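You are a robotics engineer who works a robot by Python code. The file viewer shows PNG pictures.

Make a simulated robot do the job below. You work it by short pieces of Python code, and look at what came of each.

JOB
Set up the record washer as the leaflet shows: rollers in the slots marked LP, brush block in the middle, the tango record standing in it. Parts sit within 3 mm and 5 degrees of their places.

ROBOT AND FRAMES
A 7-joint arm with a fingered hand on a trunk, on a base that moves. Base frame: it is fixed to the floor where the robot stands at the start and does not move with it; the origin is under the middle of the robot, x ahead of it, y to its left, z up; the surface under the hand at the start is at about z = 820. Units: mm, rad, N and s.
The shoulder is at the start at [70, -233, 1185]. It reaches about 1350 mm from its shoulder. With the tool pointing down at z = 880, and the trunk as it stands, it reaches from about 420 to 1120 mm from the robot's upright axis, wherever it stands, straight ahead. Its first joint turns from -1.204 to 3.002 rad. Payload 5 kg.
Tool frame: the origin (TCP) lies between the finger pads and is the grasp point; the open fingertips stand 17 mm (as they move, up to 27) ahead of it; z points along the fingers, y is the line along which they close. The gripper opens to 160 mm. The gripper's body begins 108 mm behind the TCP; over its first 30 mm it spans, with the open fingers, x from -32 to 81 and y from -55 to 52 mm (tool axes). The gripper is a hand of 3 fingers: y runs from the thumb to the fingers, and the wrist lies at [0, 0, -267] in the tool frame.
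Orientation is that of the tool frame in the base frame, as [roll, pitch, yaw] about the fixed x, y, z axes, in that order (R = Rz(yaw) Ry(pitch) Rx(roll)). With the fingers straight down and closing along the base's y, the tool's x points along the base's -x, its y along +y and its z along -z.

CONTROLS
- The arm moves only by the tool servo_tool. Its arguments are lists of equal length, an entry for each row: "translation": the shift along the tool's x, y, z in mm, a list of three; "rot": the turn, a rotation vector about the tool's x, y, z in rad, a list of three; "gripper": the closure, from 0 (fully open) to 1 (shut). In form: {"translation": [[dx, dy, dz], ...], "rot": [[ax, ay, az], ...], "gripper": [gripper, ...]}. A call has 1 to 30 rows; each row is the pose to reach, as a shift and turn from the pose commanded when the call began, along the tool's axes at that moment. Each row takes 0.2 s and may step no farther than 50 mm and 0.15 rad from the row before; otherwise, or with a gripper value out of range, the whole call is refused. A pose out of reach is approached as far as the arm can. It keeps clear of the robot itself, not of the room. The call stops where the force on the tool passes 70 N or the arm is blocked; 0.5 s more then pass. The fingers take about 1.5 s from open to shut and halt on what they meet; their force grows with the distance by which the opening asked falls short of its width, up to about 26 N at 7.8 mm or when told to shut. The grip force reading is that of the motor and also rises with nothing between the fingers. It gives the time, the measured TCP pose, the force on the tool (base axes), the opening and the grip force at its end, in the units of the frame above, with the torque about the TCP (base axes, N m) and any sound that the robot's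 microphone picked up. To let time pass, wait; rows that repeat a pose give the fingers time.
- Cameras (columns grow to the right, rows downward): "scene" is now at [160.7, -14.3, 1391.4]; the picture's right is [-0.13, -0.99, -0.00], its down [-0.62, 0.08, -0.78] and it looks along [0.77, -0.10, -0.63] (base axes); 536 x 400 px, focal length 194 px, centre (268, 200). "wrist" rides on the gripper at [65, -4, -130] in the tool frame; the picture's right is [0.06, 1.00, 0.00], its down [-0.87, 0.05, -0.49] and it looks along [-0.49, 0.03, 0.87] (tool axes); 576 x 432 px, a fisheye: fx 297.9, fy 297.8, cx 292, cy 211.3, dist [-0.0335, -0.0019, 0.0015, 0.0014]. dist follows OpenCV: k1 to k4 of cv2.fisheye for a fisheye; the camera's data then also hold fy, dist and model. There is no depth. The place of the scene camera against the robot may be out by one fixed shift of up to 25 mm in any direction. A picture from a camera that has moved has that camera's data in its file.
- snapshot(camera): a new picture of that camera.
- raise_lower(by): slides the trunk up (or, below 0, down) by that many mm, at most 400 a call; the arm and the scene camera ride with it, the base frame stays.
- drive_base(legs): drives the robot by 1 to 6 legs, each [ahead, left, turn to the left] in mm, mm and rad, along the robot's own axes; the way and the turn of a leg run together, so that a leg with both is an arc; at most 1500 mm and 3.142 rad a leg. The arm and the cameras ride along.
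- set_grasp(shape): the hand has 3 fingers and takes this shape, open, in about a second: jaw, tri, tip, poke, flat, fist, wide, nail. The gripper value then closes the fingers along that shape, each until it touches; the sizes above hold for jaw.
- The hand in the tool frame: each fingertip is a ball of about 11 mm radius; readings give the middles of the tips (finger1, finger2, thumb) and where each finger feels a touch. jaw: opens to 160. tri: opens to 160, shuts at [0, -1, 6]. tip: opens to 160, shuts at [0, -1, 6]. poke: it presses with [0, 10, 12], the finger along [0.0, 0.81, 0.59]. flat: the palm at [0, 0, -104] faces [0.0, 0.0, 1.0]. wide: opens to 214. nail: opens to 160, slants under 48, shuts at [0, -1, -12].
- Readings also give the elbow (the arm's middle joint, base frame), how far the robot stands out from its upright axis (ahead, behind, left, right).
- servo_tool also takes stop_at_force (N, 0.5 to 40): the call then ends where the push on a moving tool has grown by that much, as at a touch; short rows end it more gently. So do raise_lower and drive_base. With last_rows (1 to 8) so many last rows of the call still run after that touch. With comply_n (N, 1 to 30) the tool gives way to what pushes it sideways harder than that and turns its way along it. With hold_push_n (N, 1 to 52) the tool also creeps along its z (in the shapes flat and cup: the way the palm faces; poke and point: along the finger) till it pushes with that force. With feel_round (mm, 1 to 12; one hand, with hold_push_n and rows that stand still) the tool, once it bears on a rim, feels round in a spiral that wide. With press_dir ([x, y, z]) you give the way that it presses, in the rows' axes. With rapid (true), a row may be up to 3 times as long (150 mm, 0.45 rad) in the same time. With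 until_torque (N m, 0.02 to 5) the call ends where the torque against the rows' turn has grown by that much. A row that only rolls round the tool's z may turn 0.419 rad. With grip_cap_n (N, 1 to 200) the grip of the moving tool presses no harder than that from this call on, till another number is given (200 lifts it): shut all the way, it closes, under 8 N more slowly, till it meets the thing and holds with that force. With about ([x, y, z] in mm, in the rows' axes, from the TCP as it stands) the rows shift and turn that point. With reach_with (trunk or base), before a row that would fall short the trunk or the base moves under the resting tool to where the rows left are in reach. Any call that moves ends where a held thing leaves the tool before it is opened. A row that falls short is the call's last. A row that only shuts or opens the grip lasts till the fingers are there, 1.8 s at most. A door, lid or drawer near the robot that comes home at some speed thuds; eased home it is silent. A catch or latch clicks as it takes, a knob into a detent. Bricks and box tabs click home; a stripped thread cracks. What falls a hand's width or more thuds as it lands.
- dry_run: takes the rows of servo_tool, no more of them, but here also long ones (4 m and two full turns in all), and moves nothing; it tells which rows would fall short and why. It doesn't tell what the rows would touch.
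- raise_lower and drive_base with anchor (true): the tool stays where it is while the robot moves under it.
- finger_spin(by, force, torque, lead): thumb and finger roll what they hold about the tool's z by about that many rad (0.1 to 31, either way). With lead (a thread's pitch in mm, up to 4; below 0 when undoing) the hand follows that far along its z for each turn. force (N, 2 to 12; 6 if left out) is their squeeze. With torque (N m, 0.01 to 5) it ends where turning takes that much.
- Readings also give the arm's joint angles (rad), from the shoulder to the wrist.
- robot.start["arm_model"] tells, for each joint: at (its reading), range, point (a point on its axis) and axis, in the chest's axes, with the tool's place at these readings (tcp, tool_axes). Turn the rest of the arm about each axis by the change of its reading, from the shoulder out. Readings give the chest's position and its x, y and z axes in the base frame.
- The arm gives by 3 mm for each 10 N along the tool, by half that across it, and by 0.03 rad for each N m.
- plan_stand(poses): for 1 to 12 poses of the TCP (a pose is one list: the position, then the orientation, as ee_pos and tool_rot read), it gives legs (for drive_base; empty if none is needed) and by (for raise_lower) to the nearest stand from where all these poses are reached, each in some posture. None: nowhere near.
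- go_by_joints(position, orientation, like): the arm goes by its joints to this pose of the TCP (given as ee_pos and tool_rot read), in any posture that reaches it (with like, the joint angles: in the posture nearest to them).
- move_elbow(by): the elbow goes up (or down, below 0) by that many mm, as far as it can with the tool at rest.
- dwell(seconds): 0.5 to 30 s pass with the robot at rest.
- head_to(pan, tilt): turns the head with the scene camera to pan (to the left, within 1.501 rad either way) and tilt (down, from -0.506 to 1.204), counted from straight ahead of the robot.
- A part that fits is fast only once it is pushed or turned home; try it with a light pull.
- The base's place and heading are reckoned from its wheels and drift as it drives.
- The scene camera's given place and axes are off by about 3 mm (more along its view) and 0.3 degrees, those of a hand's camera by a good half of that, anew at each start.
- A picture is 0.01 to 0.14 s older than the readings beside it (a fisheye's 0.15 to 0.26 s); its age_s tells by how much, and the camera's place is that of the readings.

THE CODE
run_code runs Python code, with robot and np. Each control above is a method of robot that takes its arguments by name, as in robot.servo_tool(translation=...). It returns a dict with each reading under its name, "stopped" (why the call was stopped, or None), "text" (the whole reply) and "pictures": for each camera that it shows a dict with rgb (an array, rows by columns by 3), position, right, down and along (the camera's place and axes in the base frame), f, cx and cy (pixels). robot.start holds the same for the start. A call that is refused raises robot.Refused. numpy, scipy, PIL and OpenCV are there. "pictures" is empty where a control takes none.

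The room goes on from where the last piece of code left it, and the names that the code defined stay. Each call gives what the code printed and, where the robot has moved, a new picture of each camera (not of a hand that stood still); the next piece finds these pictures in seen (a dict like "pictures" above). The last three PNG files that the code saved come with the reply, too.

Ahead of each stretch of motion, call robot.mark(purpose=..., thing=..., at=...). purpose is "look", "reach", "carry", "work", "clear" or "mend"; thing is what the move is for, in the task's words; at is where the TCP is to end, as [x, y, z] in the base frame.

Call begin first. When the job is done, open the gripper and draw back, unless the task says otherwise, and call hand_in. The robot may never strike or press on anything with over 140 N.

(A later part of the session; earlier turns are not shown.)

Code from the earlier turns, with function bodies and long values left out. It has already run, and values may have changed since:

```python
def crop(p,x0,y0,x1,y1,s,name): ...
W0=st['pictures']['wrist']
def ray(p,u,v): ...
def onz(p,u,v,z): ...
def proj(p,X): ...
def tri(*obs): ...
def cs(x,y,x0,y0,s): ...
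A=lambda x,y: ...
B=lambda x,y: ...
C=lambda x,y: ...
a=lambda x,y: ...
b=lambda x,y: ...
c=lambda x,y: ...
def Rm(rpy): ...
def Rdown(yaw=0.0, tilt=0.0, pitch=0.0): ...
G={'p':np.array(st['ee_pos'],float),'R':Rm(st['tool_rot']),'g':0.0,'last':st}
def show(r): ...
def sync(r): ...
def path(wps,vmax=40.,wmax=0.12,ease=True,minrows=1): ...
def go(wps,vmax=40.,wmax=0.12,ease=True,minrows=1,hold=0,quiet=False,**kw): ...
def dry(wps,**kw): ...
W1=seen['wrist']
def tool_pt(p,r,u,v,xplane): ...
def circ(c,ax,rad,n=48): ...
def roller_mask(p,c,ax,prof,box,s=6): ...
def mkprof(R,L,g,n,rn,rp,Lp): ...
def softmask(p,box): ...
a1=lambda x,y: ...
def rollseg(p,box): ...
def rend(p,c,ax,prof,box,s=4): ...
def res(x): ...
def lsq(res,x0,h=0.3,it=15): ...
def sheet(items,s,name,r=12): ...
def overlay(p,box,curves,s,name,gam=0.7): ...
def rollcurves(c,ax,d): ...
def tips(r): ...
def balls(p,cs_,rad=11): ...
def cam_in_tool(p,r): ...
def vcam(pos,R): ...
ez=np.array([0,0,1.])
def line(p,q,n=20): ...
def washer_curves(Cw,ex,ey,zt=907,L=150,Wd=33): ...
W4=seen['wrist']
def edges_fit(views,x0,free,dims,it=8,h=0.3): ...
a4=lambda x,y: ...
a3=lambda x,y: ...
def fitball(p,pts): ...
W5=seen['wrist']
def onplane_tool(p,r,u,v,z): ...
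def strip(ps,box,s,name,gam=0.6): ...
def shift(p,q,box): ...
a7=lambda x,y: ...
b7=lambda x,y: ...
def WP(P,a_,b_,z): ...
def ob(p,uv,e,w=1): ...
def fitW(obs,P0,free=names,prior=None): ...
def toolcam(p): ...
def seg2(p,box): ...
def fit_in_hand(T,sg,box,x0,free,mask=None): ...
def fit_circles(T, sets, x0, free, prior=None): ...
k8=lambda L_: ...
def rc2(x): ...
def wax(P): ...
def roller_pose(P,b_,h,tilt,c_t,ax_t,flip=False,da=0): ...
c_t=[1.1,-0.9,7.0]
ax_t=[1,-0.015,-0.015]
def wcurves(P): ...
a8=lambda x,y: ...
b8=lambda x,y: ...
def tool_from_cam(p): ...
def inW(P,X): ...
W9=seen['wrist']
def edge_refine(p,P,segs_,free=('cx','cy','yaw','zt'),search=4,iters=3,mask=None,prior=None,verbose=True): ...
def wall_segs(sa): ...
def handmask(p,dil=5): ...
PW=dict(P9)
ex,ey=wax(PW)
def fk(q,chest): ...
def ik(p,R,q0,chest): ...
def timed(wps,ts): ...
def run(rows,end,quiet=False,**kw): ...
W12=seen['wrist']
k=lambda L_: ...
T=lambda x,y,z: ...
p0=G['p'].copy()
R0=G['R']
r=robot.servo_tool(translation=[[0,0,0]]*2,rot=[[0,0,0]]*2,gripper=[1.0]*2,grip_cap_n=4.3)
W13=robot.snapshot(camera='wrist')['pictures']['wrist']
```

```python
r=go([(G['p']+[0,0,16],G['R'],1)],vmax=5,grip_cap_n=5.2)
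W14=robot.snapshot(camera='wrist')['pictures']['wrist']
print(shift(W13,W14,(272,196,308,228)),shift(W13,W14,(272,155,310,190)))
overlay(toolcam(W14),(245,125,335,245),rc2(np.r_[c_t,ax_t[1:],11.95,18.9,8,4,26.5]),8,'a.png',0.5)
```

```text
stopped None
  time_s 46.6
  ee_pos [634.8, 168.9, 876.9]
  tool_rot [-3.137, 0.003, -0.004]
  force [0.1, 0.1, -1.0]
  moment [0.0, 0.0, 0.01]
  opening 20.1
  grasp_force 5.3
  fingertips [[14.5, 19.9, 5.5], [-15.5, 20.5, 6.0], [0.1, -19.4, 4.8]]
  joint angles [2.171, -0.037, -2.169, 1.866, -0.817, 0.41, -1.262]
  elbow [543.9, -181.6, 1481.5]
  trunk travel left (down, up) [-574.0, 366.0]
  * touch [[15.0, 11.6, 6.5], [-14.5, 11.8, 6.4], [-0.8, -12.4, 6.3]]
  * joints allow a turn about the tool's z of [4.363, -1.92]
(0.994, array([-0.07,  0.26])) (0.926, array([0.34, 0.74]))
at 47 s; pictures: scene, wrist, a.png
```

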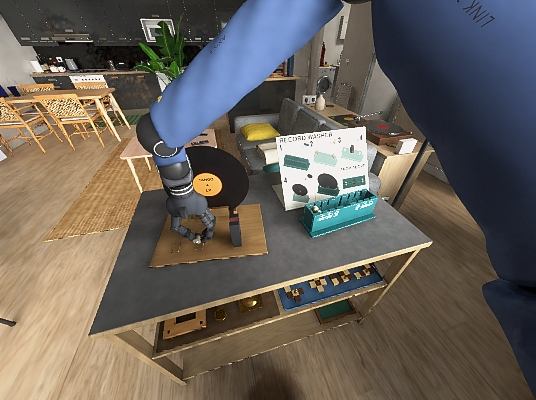

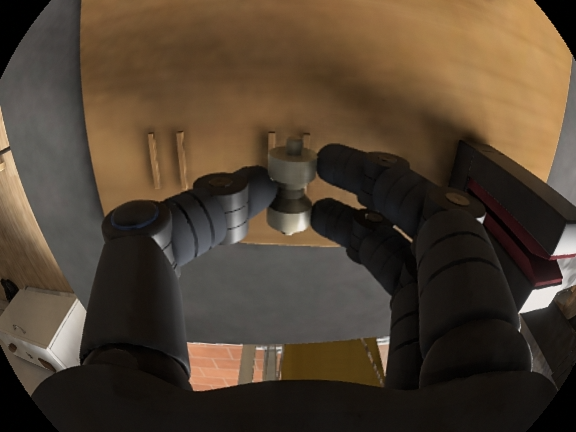

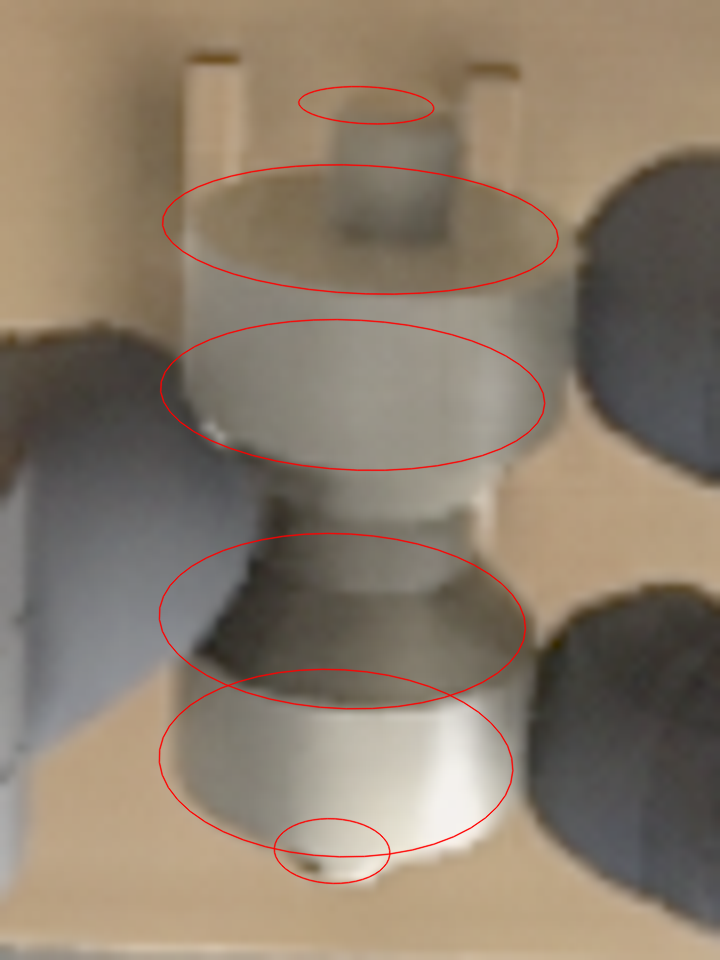

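```python
c_t2=[1.0,0.3,7.0];ax_t2=[1,0.0,-0.015]
pH,RH=roller_pose(PW,-PW['s1'],26,0.6,c_t2,ax_t2,flip=True)
pM,RM=roller_pose(PW,-PW['s1']+45,58,0.5,c_t2,ax_t2,flip=True,da=-6)
pE,RE=roller_pose(PW,-PW['s1'],-2,0.6,c_t2,ax_t2,flip=True)
wps=[([634,150,960],Rdown(np.pi+0.01),1),([640,30,1000],Rdown(np.pi+0.06,0.05),1),([672,-220,1000],Rdown(np.pi+0.17,0.27),1),(pM,RM,1),(pH,RH,1)]
rows,end,Y=timed(wps,[5,10,18,25.5,30])
d=robot.dry_run(**rows);print(d['text'])
rows2,_,_=timed(wps+[(pE,RE,1)],[5,10,18,25,29,30]);d2=robot.dry_run(**rows2);print(d2['text'])
if 'every row is in reach' in d['text'] and 'every row is in reach' in d2['text']:
    r=run(rows,end)
```

```text
max step 33.3 0.035 0.035
every row is in reach
fingertips at the last pose, as now bent (base frame): [[746.0, -473.0, 952.0], [717.0, -480.0, 952.0], [723.0, -443.0, 931.0]]
max step 33.2 0.037 0.037
every row is in reach
fingertips at the last pose, as now bent (base frame): [[746.0, -473.0, 924.0], [717.0, -480.0, 924.0], [723.0, -443.0, 903.0]]
  stopped None
  time_s 53.2
  ee_pos [728.7, -457.2, 945.9]
  tool_rot [2.537, 0.012, 0.238]
  force [-0.5, 0.9, -0.8]
  moment [0.02, 0.03, 0.02]
  opening 19.1
  grasp_force 5.3
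  fingertips [[14.5, 19.9, 5.5], [-14.9, 19.1, 6.0], [0.1, -19.4, 4.8]]
  joint angles [2.327, 0.553, -2.567, 1.993, -1.36, 0.023, -2.231]
  elbow [450.3, -509.6, 1493.4]
  trunk travel left (down, up) [-574.0, 366.0]
  * touch [[14.8, 11.2, 7.1], [-15.5, 10.8, 7.6], [-1.2, -13.1, 6.2]]
  * joints allow a turn about the tool's z of [5.236, -0.698]
at 53 s; pictures: scene, wrist
```

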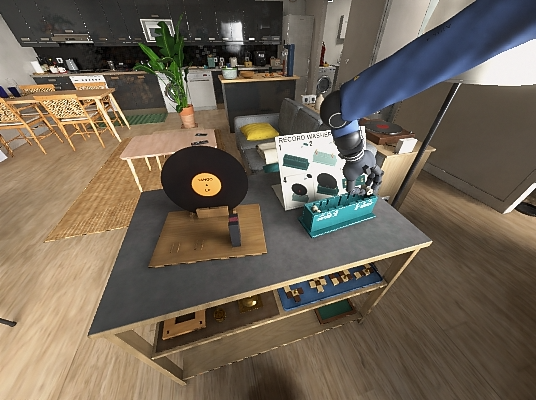

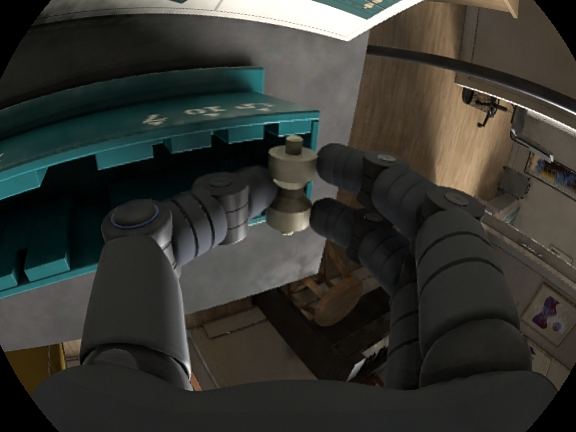

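```python
W15=seen['wrist'];r15=r
overlay(W15,(170,90,340,190),wcurves(PW),6,'a.png',0.5)
overlay(W15,(0,130,170,310),wcurves(PW),6,'b.png',0.5)
overlay(toolcam(W15),(245,125,335,245),rc2(np.r_[c_t2,ax_t2[1:],11.95,18.9,8,4,26.5]),8,'c.png',0.55)
```

```text
at 53 s; pictures: a.png, b.png, c.png
```

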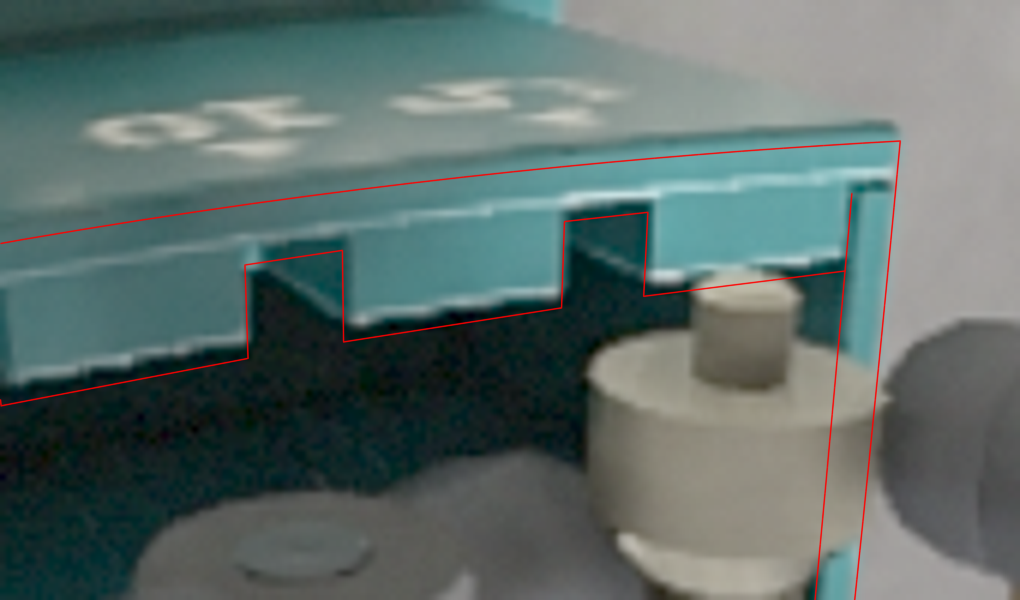

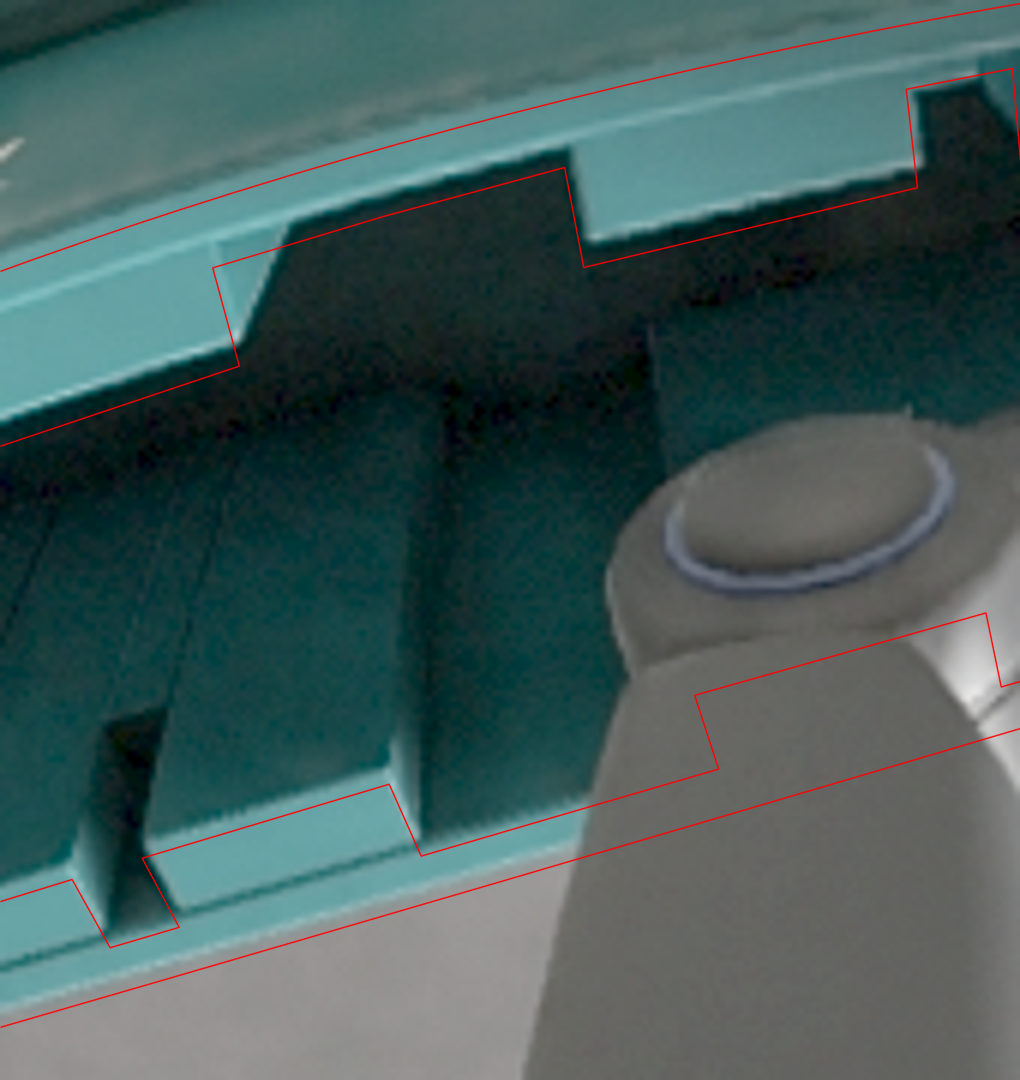

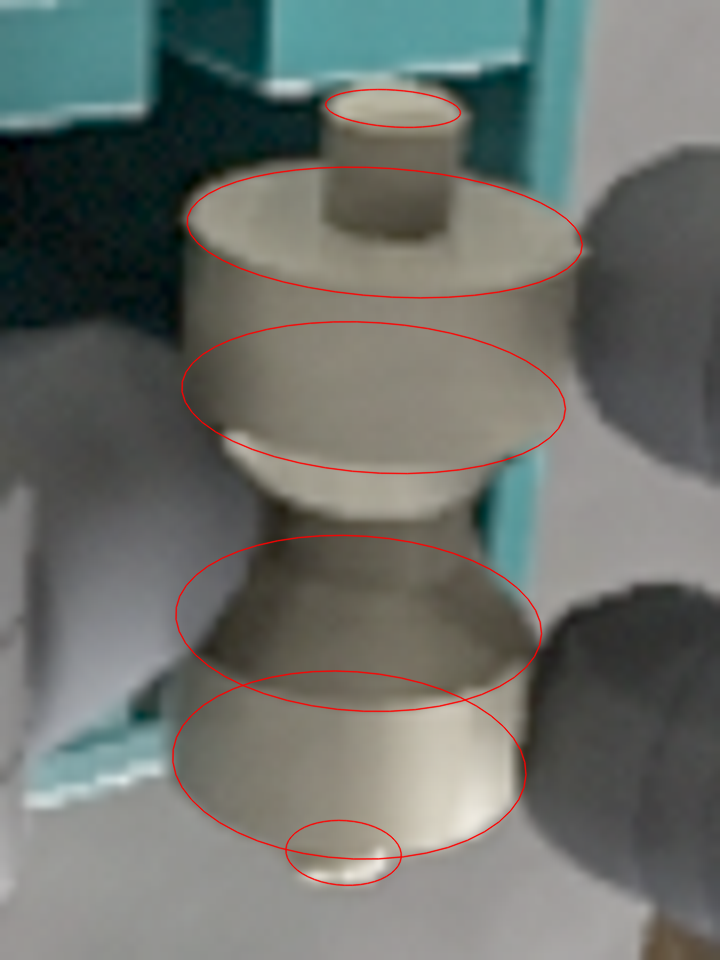

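```python
Pi=dict(PW);Pi['cx']+=1.7*ex[0];Pi['cy']+=1.7*ex[1]
c_t2=[1.0,0.25,7.6];ax_t2=[1,0.0,-0.015]
obs=[]
for uv,e in [((567,207),'Ws,-s1+hw,zt'),((562,294),'Wi,-s1+hw,zt'),((652,195),'Ws,-s1-hw,zt'),((648,282),'Wi,-s1-hw,zt'),((248,247),'Ws,-s2+hw,zt'),((249,342),'Wi,-s2+hw,zt'),((347,233),'Ws,-s2-hw,zt'),((347,326),'Wi,-s2-hw,zt'),((899,128),'Wo,-Lo,zt'),((843,257),'Wi,-Li,zt')]: ob(W15,a8(*uv),e)
for uv,e in [((570,147),'Ws,-mid,zt'),((589,244),'Wi,-mid,zt'),((215,245),'Ws,mid,zt'),((238,343),'Wi,mid,zt'),((925,168),'Wi,-s3+hw,zt'),((390,768),'-Wi,mid,zt'),((420,842),'-Ws,mid,zt'),((146,842),'-Wi,s3-hw,zt'),((180,912),'-Ws,s3-hw,zt'),((72,862),'-Wi,s3+hw,zt'),((106,934),'-Ws,s3+hw,zt')]: ob(W15,b8(*uv),e)
Pm,f=fitW(obs,Pi,free=['cx','cy','yaw','zt']);print({k:round(float(Pm[k]),2) for k in['cx','cy','yaw','zt']},np.abs(f).mean())
P15=edge_refine(W15,Pm,wall_segs(-1)+wall_segs(1),mask=handmask(W15,3),search=2.5)
pt,Rt=tool_from_cam(W15)
for P in(Pm,P15): print('roller in washer',inW(P,pt+Rt@c_t2),'slot',-round(P['s1'],2),'axis',[round(float((Rt@ax_t2)@e_),3) for e_ in (*wax(P),ez)])
overlay(W15,(170,90,340,190),wcurves(P15),6,'a.png',0.5)
```

```text
{'cx': 703.11, 'cy': -355.98, 'yaw': 14.03, 'zt': 912.59} 0.27300385121702186
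139 edge pts, mean err 0.32 {'cx': 703.24, 'cy': -356.2, 'yaw': 13.93, 'zt': 912.64}
roller in washer [   0.55 -106.63   25.37] slot -109.15 axis [1.0, 0.001, -0.002]
roller in washer [   0.66 -106.38   25.32] slot -109.15 axis [1.0, 0.003, -0.002]
at 53 s; pictures: a.png
```

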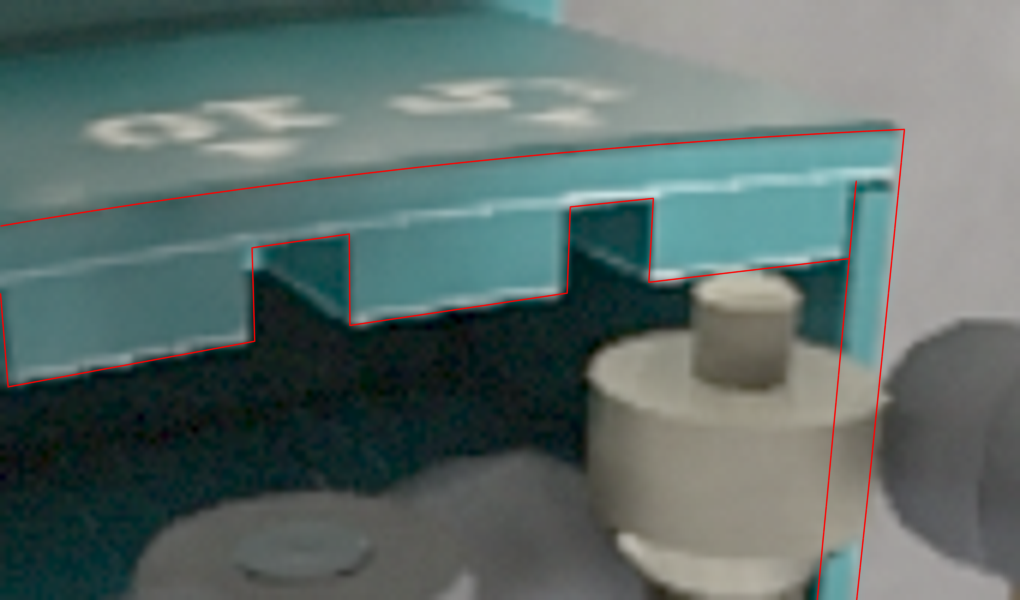

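```python
PW=P15;ex,ey=wax(PW)
r=go([(G['p']-0.6*ex-2.4*ey-11.5*ez,G['R'],1)],vmax=5,stop_at_force=3)
def check(P,ct,s):
    Wn=robot.snapshot(camera='wrist')['pictures']['wrist']
    Pn=edge_refine(Wn,P,wall_segs(-1)+wall_segs(1),mask=handmask(Wn,3),search=3)
    pt,Rt=tool_from_cam(Wn);o=inW(Pn,pt+Rt@ct);print('in washer',o,'slot',round(s*Pn['s1'],2))
    overlay(Wn,(200,100,370,260),wcurves(Pn)+[c_ for c_ in rollcurves(pt+Rt@ct,Rt@ax_t2,[11.95,18.9,8,0,0,4,26.5])],6,'a.png',0.55)
    return Wn,Pn,o
W16,P16,o=check(PW,c_t2,-1)
```

```text
stopped None
  time_s 54.3
  ee_pos [726.7, -458.3, 934.1]
  tool_rot [2.537, 0.012, 0.238]
  force [0.0, -0.3, 0.9]
  moment [-0.01, 0.02, 0.03]
  opening 19.1
  grasp_force 5.4
  fingertips [[14.5, 19.9, 5.5], [-14.9, 19.1, 6.0], [0.1, -19.4, 4.8]]
  joint angles [2.304, 0.564, -2.559, 1.993, -1.365, 0.003, -2.227]
  elbow [451.3, -510.7, 1486.0]
  trunk travel left (down, up) [-574.0, 366.0]
  * touch [[14.9, 11.0, 8.0], [-15.1, 10.1, 6.8], [-1.2, -13.2, 5.8]]
  * joints allow a turn about the tool's z of [5.236, -0.698]
127 edge pts, mean err 0.4 {'cx': 703.82, 'cy': -355.14, 'yaw': 14.06, 'zt': 911.97}
in washer [  -1.22 -108.71   14.79] slot -109.15
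at 54 s; pictures: scene, wrist, a.png
```

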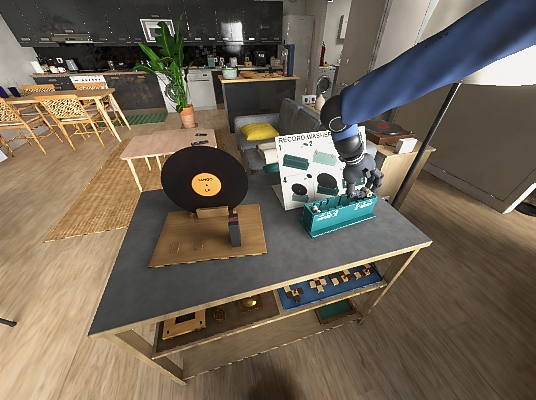

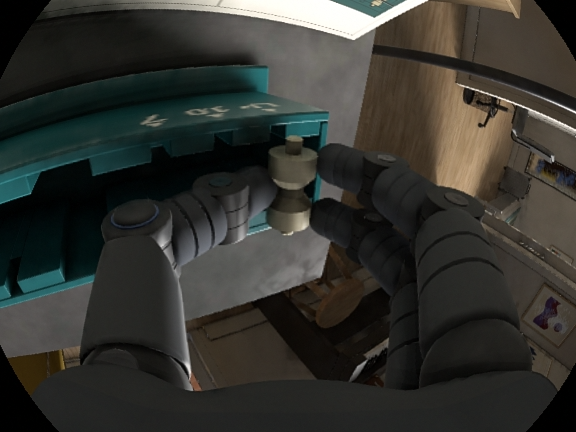

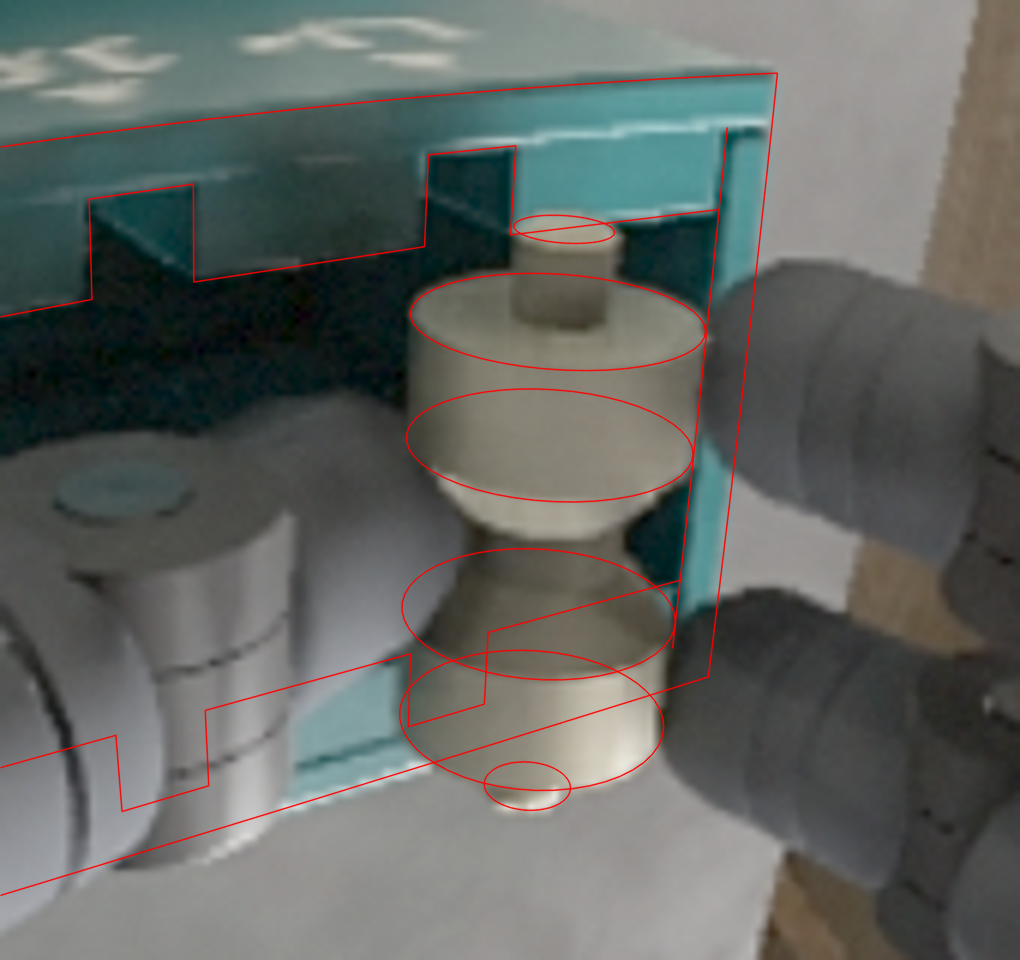

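```python
p0=G['p'].copy()
r=go([(p0+1.0*ex-0.2*ey-2*ez,G['R'],1),(p0+1.1*ex-0.2*ey-17*ez,G['R'],1)],vmax=2.5,ease=False,stop_at_force=3.0)
W17,P17,o=check(P16,c_t2,-1)
```

```text
(synced)
  stopped stopped in row 4: the force on the tool changed by as much as was asked; the commanded pose now lies on the row's line, as far along as the tool got
  time_s 55.5
  ee_pos [727.1, -461.3, 930.4]
  tool_rot [2.537, 0.012, 0.24]
  force [1.0, -0.2, -0.5]
  moment [-0.01, -0.02, 0.03]
  opening 18.1
  grasp_force 5.0
  fingertips [[14.5, 19.9, 5.5], [-14.9, 19.1, 6.0], [0.0, -20.4, 4.7]]
  joint angles [2.299, 0.565, -2.557, 1.993, -1.363, -0.002, -2.225]
  elbow [453.2, -515.4, 1481.3]
  trunk travel left (down, up) [-573.0, 367.0]
  * touch [[16.5, 11.6, 7.1], [-14.0, 10.5, 6.6], [-2.5, -12.7, 6.5]]
  * joints allow a turn about the tool's z of [5.236, -0.698]
  * stopped in row 4 the force on the tool changed by as much as was asked; the commanded pose now lies on the row's line, as far along as the tool got
124 edge pts, mean err 0.38 {'cx': 703.11, 'cy': -355.39, 'yaw': 14.05, 'zt': 913.79}
in washer [   0.05 -109.22    9.86] slot -109.15
at 56 s; pictures: scene, wrist, a.png
```

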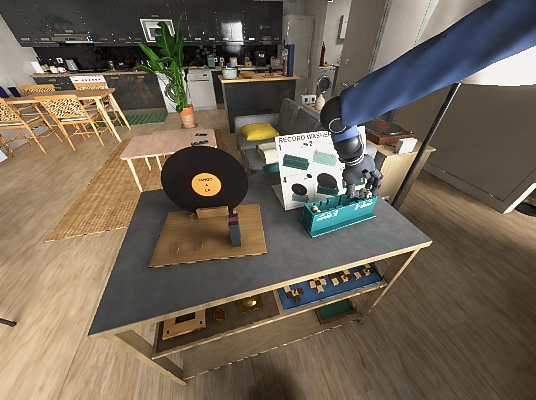

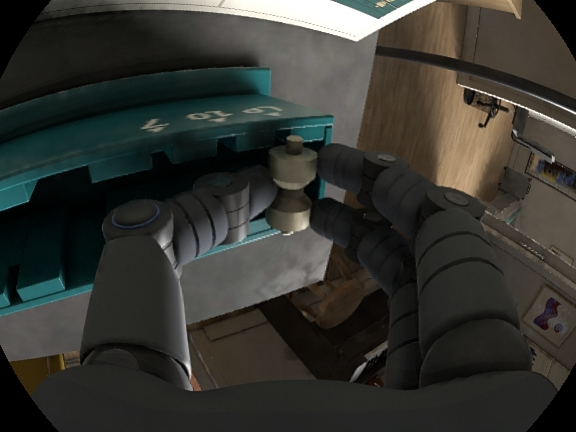

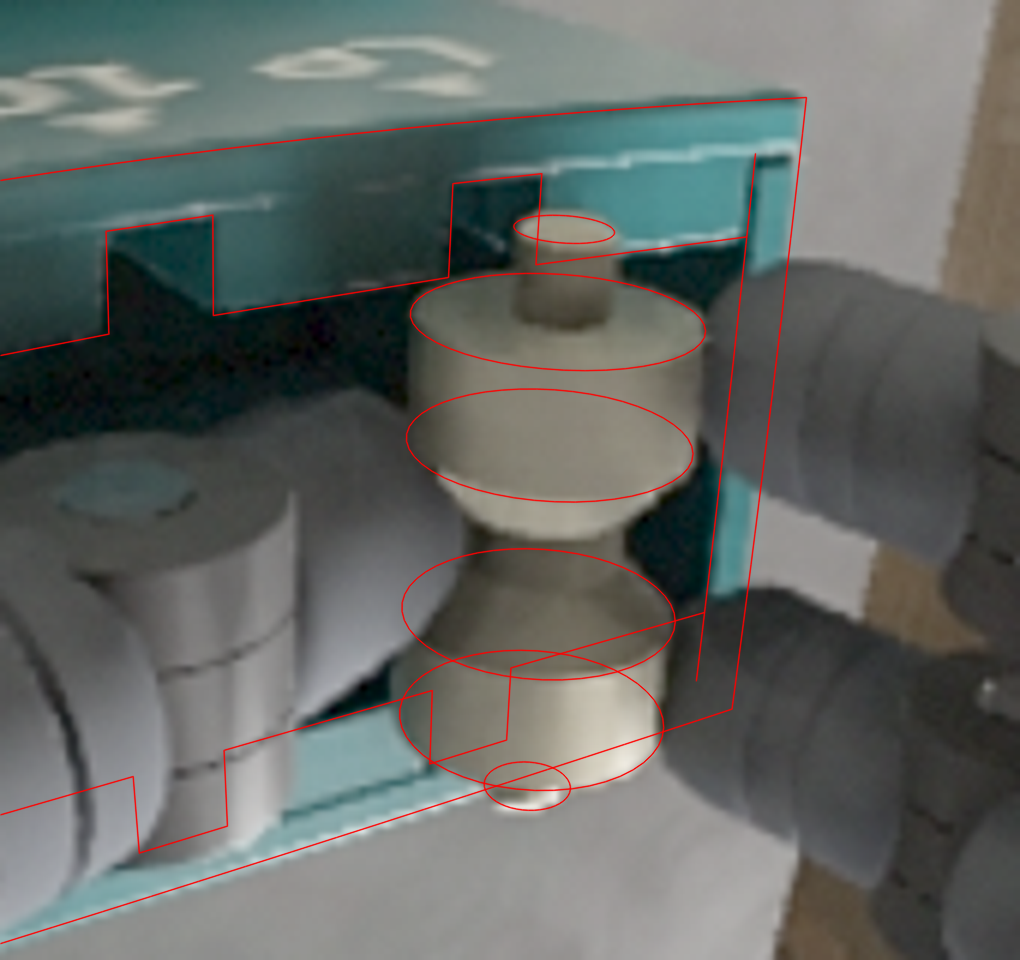

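```python
p0=G['p'].copy()
r=go([(p0+0.6*ex-1*ez,G['R'],1),(p0+0.6*ex-12*ez,G['R'],1)],vmax=2.2,ease=False,stop_at_force=3.0)
W17,P17,o=check(P17,c_t2,-1)
```

```text
(synced)
  stopped stopped in row 6: the force on the tool changed by as much as was asked; the commanded pose now lies on the row's line, as far along as the tool got
  time_s 57.4
  ee_pos [728.9, -460.0, 921.3]
  tool_rot [2.537, 0.012, 0.24]
  force [-0.7, 1.2, -0.2]
  moment [0.01, 0.03, 0.02]
  opening 18.0
  grasp_force 5.0
  fingertips [[15.0, 19.7, 5.9], [-14.9, 19.1, 6.0], [0.0, -20.4, 4.7]]
  joint angles [2.281, 0.565, -2.559, 1.988, -1.358, -0.014, -2.22]
  elbow [459.4, -515.8, 1475.9]
  trunk travel left (down, up) [-573.0, 367.0]
  * touch [[15.2, 9.9, 6.0], [-14.7, 9.3, 7.6], [0.1, -12.6, 6.4]]
  * joints allow a turn about the tool's z of [5.236, -0.698]
  * stopped in row 6 the force on the tool changed by as much as was asked; the commanded pose now lies on the row's line, as far along as the tool got
112 edge pts, mean err 0.42 {'cx': 703.68, 'cy': -356.27, 'yaw': 14.08, 'zt': 913.58}
in washer [   0.73 -109.21    0.13] slot -109.15
at 57 s; pictures: scene, wrist, a.png
```

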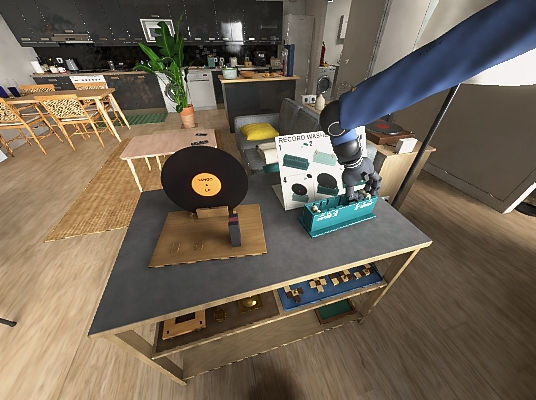

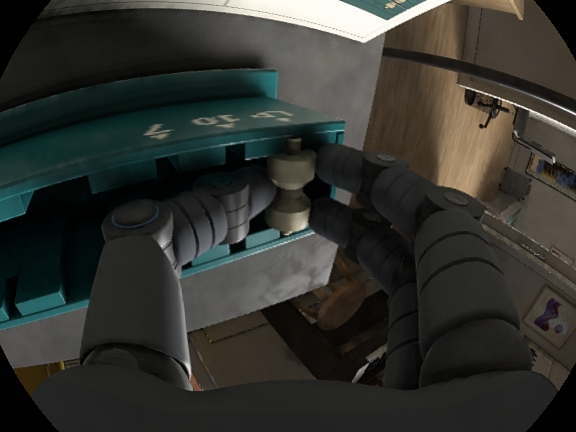

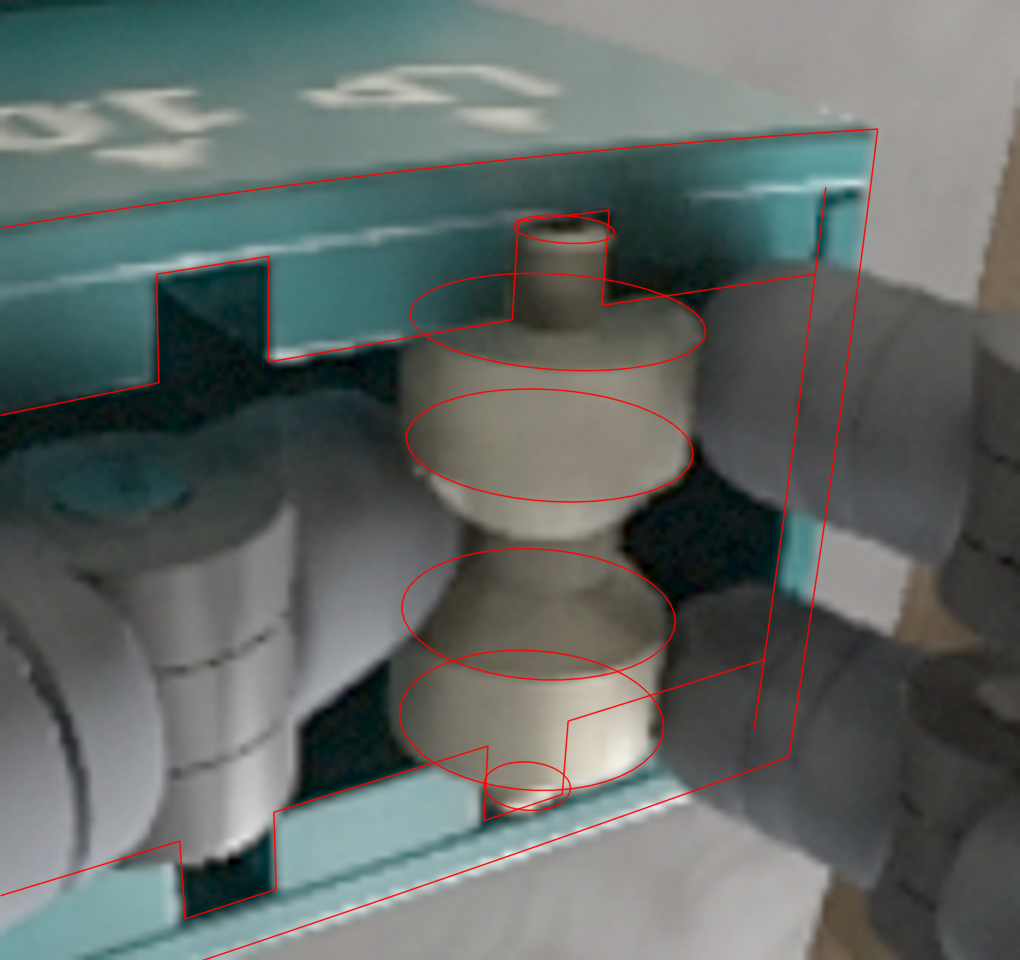

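```python
robot.mark(purpose='clear',thing='second roller: let it sink into the LP slots',at=[729,-460,921])
gs=[0.87,0.84,0.81,0.79,0.78]
r=robot.servo_tool(translation=[[0,0,0]]*5,rot=[[0,0,0]]*5,gripper=gs);G['g']=gs[-1];show(r)
W18=robot.snapshot(camera='wrist')['pictures']['wrist']
P18=edge_refine(W18,P17,wall_segs(-1)+wall_segs(1),mask=handmask(W18,3),search=3)
ex,ey=wax(P18)
overlay(W18,(200,100,370,260),rollcurves(WP(P18,0,-P18['s1'],P18['zt']-P18['dep']+4),ex,[11.95,18.9,8,0,0,4,26.5]),6,'a.png',0.5)
```

```text
stopped None
  time_s 59.2
  ee_pos [728.9, -460.4, 921.6]
  tool_rot [2.537, 0.012, 0.24]
  force [0.4, -0.6, 0.7]
  moment [0.03, -0.02, 0.02]
  opening 33.1
  grasp_force 0.1
  fingertips [[15.4, 28.1, 6.1], [-15.0, 27.0, 5.8], [-0.5, -28.5, 4.4]]
  joint angles [2.281, 0.564, -2.559, 1.988, -1.358, -0.014, -2.22]
  elbow [459.4, -515.8, 1475.9]
  trunk travel left (down, up) [-573.0, 367.0]
  * mean force [-0.09, 0.37, -0.03]
  * joints allow a turn about the tool's z of [5.236, -0.698]
168 edge pts, mean err 0.37 {'cx': 703.65, 'cy': -356.07, 'yaw': 13.89, 'zt': 913.29}
at 59 s; pictures: scene, wrist, a.png
```

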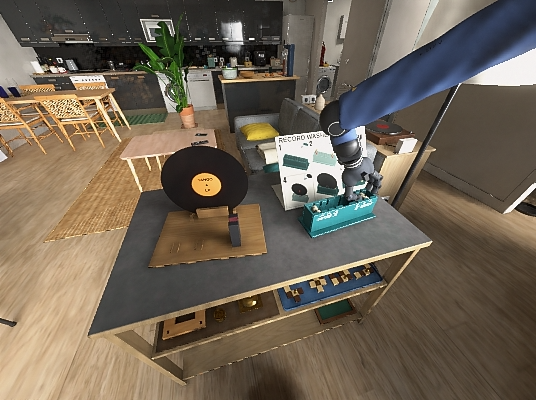

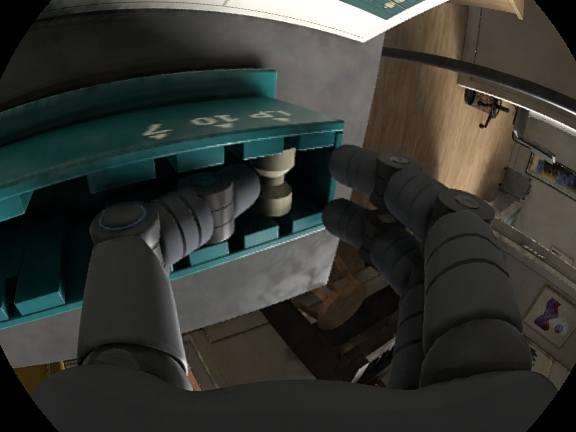

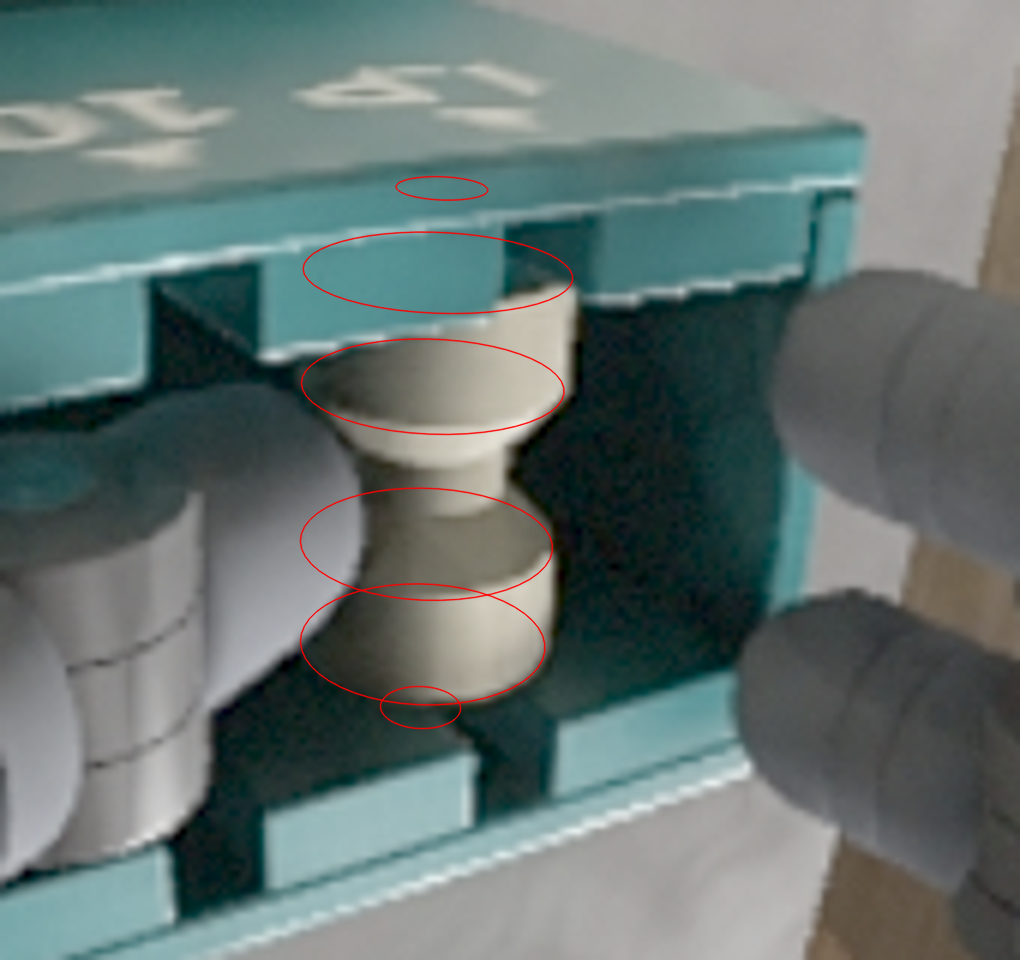

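```python
PWf=dict(P18)
def BP(P,a_,b_,z): return WP(P,a_,b_,z)
B0=dict(cx=634,cy=42.5,yaw=0,z0=828,zt=932,L=27,Wd=14,Li=10.5,zs=845)
c1=lambda x,y:cs(x,y,0,100,7);c5=lambda x,y:cs(x,y,0,115,6)
obs=[]
for uv,e in [((128,298),'-L,-Wd,zt'),((337,272),'-L,Wd,zt'),((140,442),'-Li,-Wd,zt'),((345,428),'-Li,Wd,zt'),((160,630),'Li,-Wd,zt'),((362,605),'Li,Wd,zt'),((175,782),'L,-Wd,zt'),((380,765),'L,Wd,zt'),((762,148),'-L,Wd,z0'),((790,535),'L,Wd,z0')]: ob(W0,cs(*uv,95,70,12),e)
for uv,e in [((538,147),'-L,Wd,z0'),((602,515),'L,Wd,z0'),((103,952),'L,Wd,zt'),((47,800),'Li,Wd,zt'),((462,325),'-Li,Wd,zs'),((483,462),'Li,Wd,zs')]: ob(W1,c1(*uv),e)
for uv,e in [((487,92),'-L,Wd,z0'),((563,477),'L,Wd,z0'),((68,993),'L,Wd,zt'),((412,292),'-Li,Wd,zs'),((440,425),'Li,Wd,zs')]: ob(W5,c5(*uv),e)
PB,f=fitW(obs,B0,free=list(B0));print({k:round(float(v),1) for k,v in PB.items()},np.abs(f).mean())
def bcurves(P):
    Q=lambda *a_:WP(P,*a_);L,Wd,Li,z0,zt,zs=[P[k] for k in['L','Wd','Li','z0','zt','zs']];cv=[]
    prof=[(-L,z0),(L,z0),(L,zt),(Li,zt),(Li,zs),(-Li,zs),(-Li,zt),(-L,zt),(-L,z0)]
    for sg in(1,-1):
        for (a0,za),(a1,zb) in zip(prof[:-1],prof[1:]): cv.append(line(Q(a0,sg*Wd,za),Q(a1,sg*Wd,zb),8))
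    for a0,za in prof[:-1]: cv.append(line(Q(a0,Wd,za),Q(a0,-Wd,za),5))
    return cv
overlay(W4,(30,95,160,220),bcurves(PB),7,'a.png',0.5)
overlay(W12,(430,120,576,280),bcurves(PB),6,'b.png',0.45)
overlay(W9,(410,110,500,200),bcurves(PB),9,'c.png',0.6)
```

```text
{'cx': 634.2, 'cy': 45.6, 'yaw': 0.4, 'z0': 825.7, 'zt': 934.0, 'L': 26.6, 'Wd': 14.0, 'Li': 9.2, 'zs': 847.9} 0.7512374182316636
at 59 s; pictures: a.png, b.png, c.png
```

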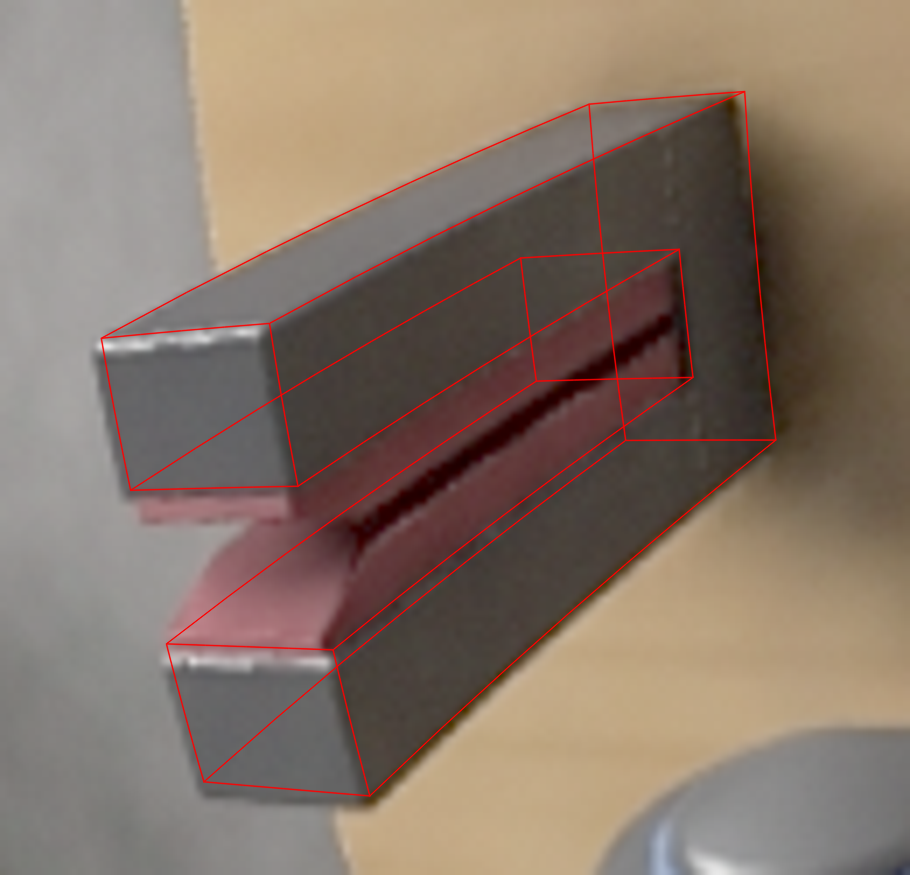

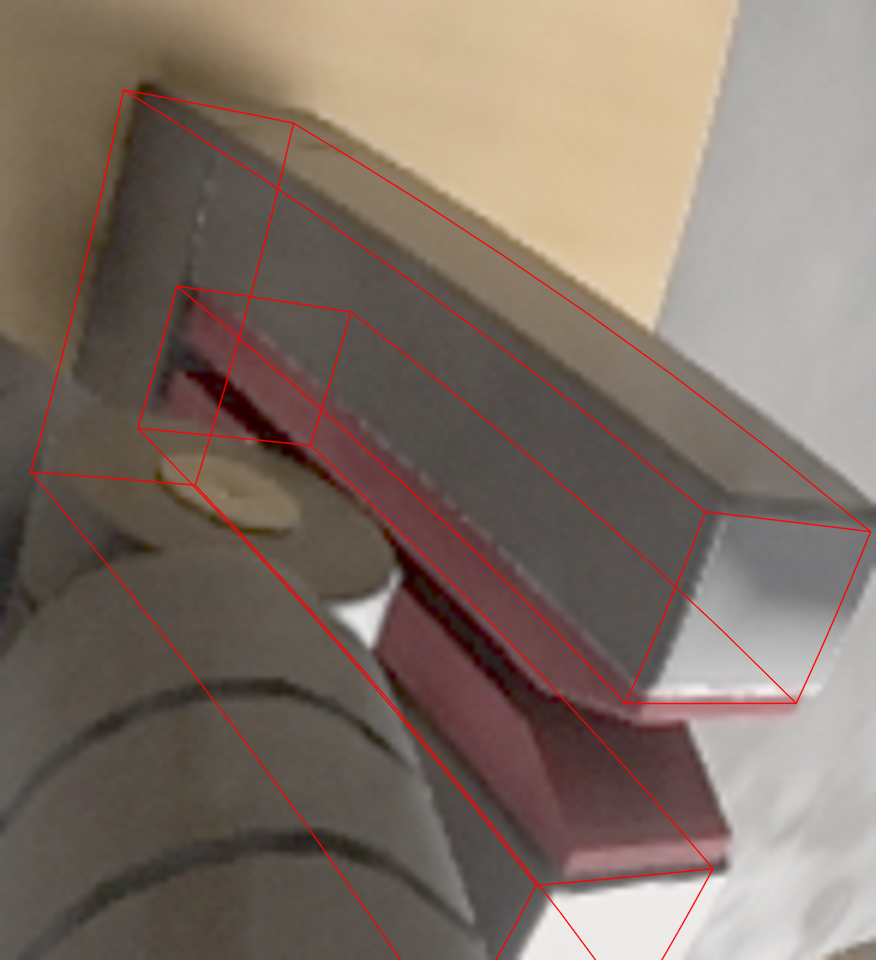

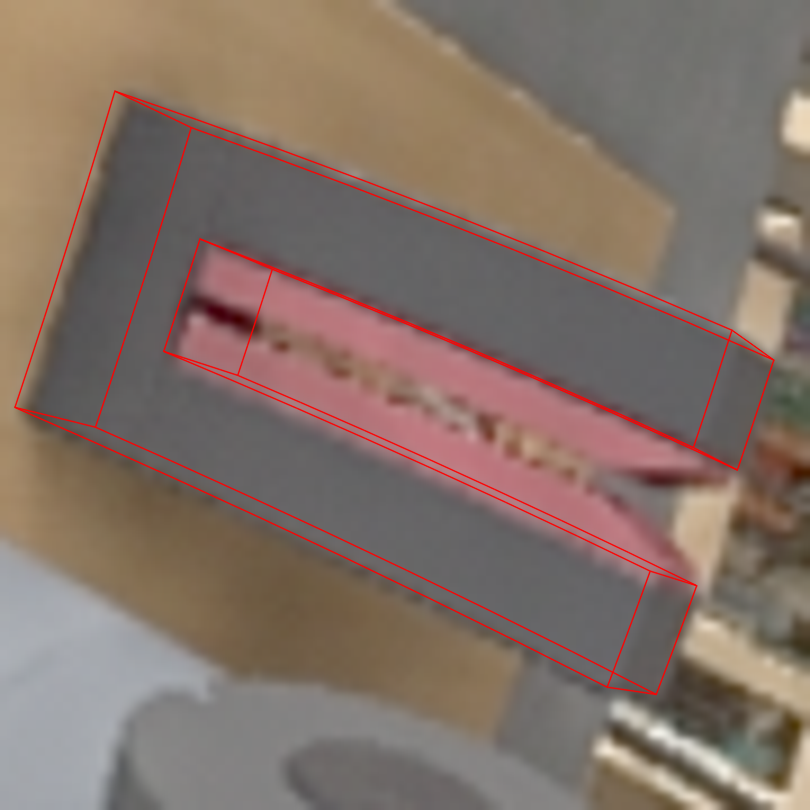

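```python
p0=G['p'].copy();R0=G['R']
robot.mark(purpose='reach',thing='brush block',at=[636,44,932])
yB=np.radians(90.4)
wps=[(p0+42*ez+4*ey,R0,0.78),([700,-350,1002],Rdown(np.radians(168),0.38),0.74),([652,-110,1018],Rdown(np.radians(118),0.08),0.58),([636,25,1000],Rdown(np.radians(94)),0.51),([635,44,975],Rdown(yB),0.5)]
rows,end,Y=timed(wps,[3,8,16,21,24])
d=robot.dry_run(**rows);print(d['text'])
if 'every row is in reach' in d['text']: r=run(rows,end)
```

```text
max step 33.0 0.133 0.133
every row is in reach
fingertips at the last pose, as now bent (base frame): [[608.0, 30.0, 970.0], [608.0, 60.0, 970.0], [665.0, 45.0, 971.0]]
  stopped None
  time_s 64.5
  ee_pos [635.3, 45.7, 974.7]
  tool_rot [3.137, -0.003, -1.563]
  force [0.5, -0.5, 0.0]
  moment [0.02, 0.01, -0.04]
  opening 79.3
  grasp_force 0.1
  fingertips [[15.4, 49.6, 7.5], [-15.1, 50.6, 6.2], [-0.1, -52.1, 5.0]]
  joint angles [2.147, 0.279, -1.944, 1.99, -1.162, 0.424, 0.115]
  elbow [535.9, -354.7, 1473.0]
  trunk travel left (down, up) [-573.0, 367.0]
  * joints allow a turn about the tool's z of [2.793, -3.316]
at 64 s; pictures: scene, wrist
```

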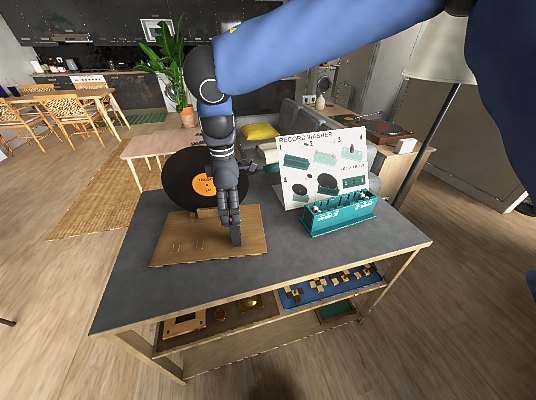

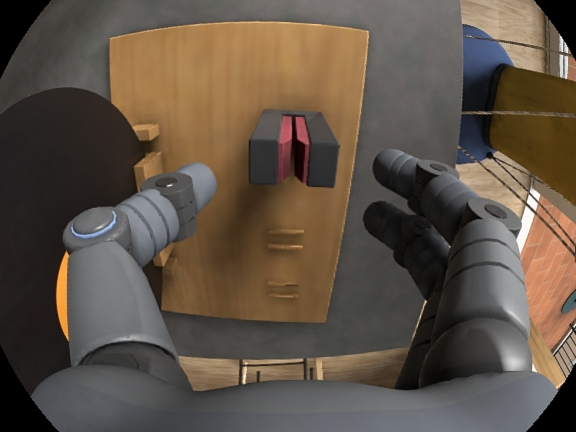

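```python
W19=seen['wrist'];r19=r
overlay(W19,(240,100,350,200),bcurves(PB),9,'a.png',0.55)
overlay(W19,(240,100,350,200),[],9,'b.png',0.55)
```

```text
at 64 s; pictures: a.png, b.png
```

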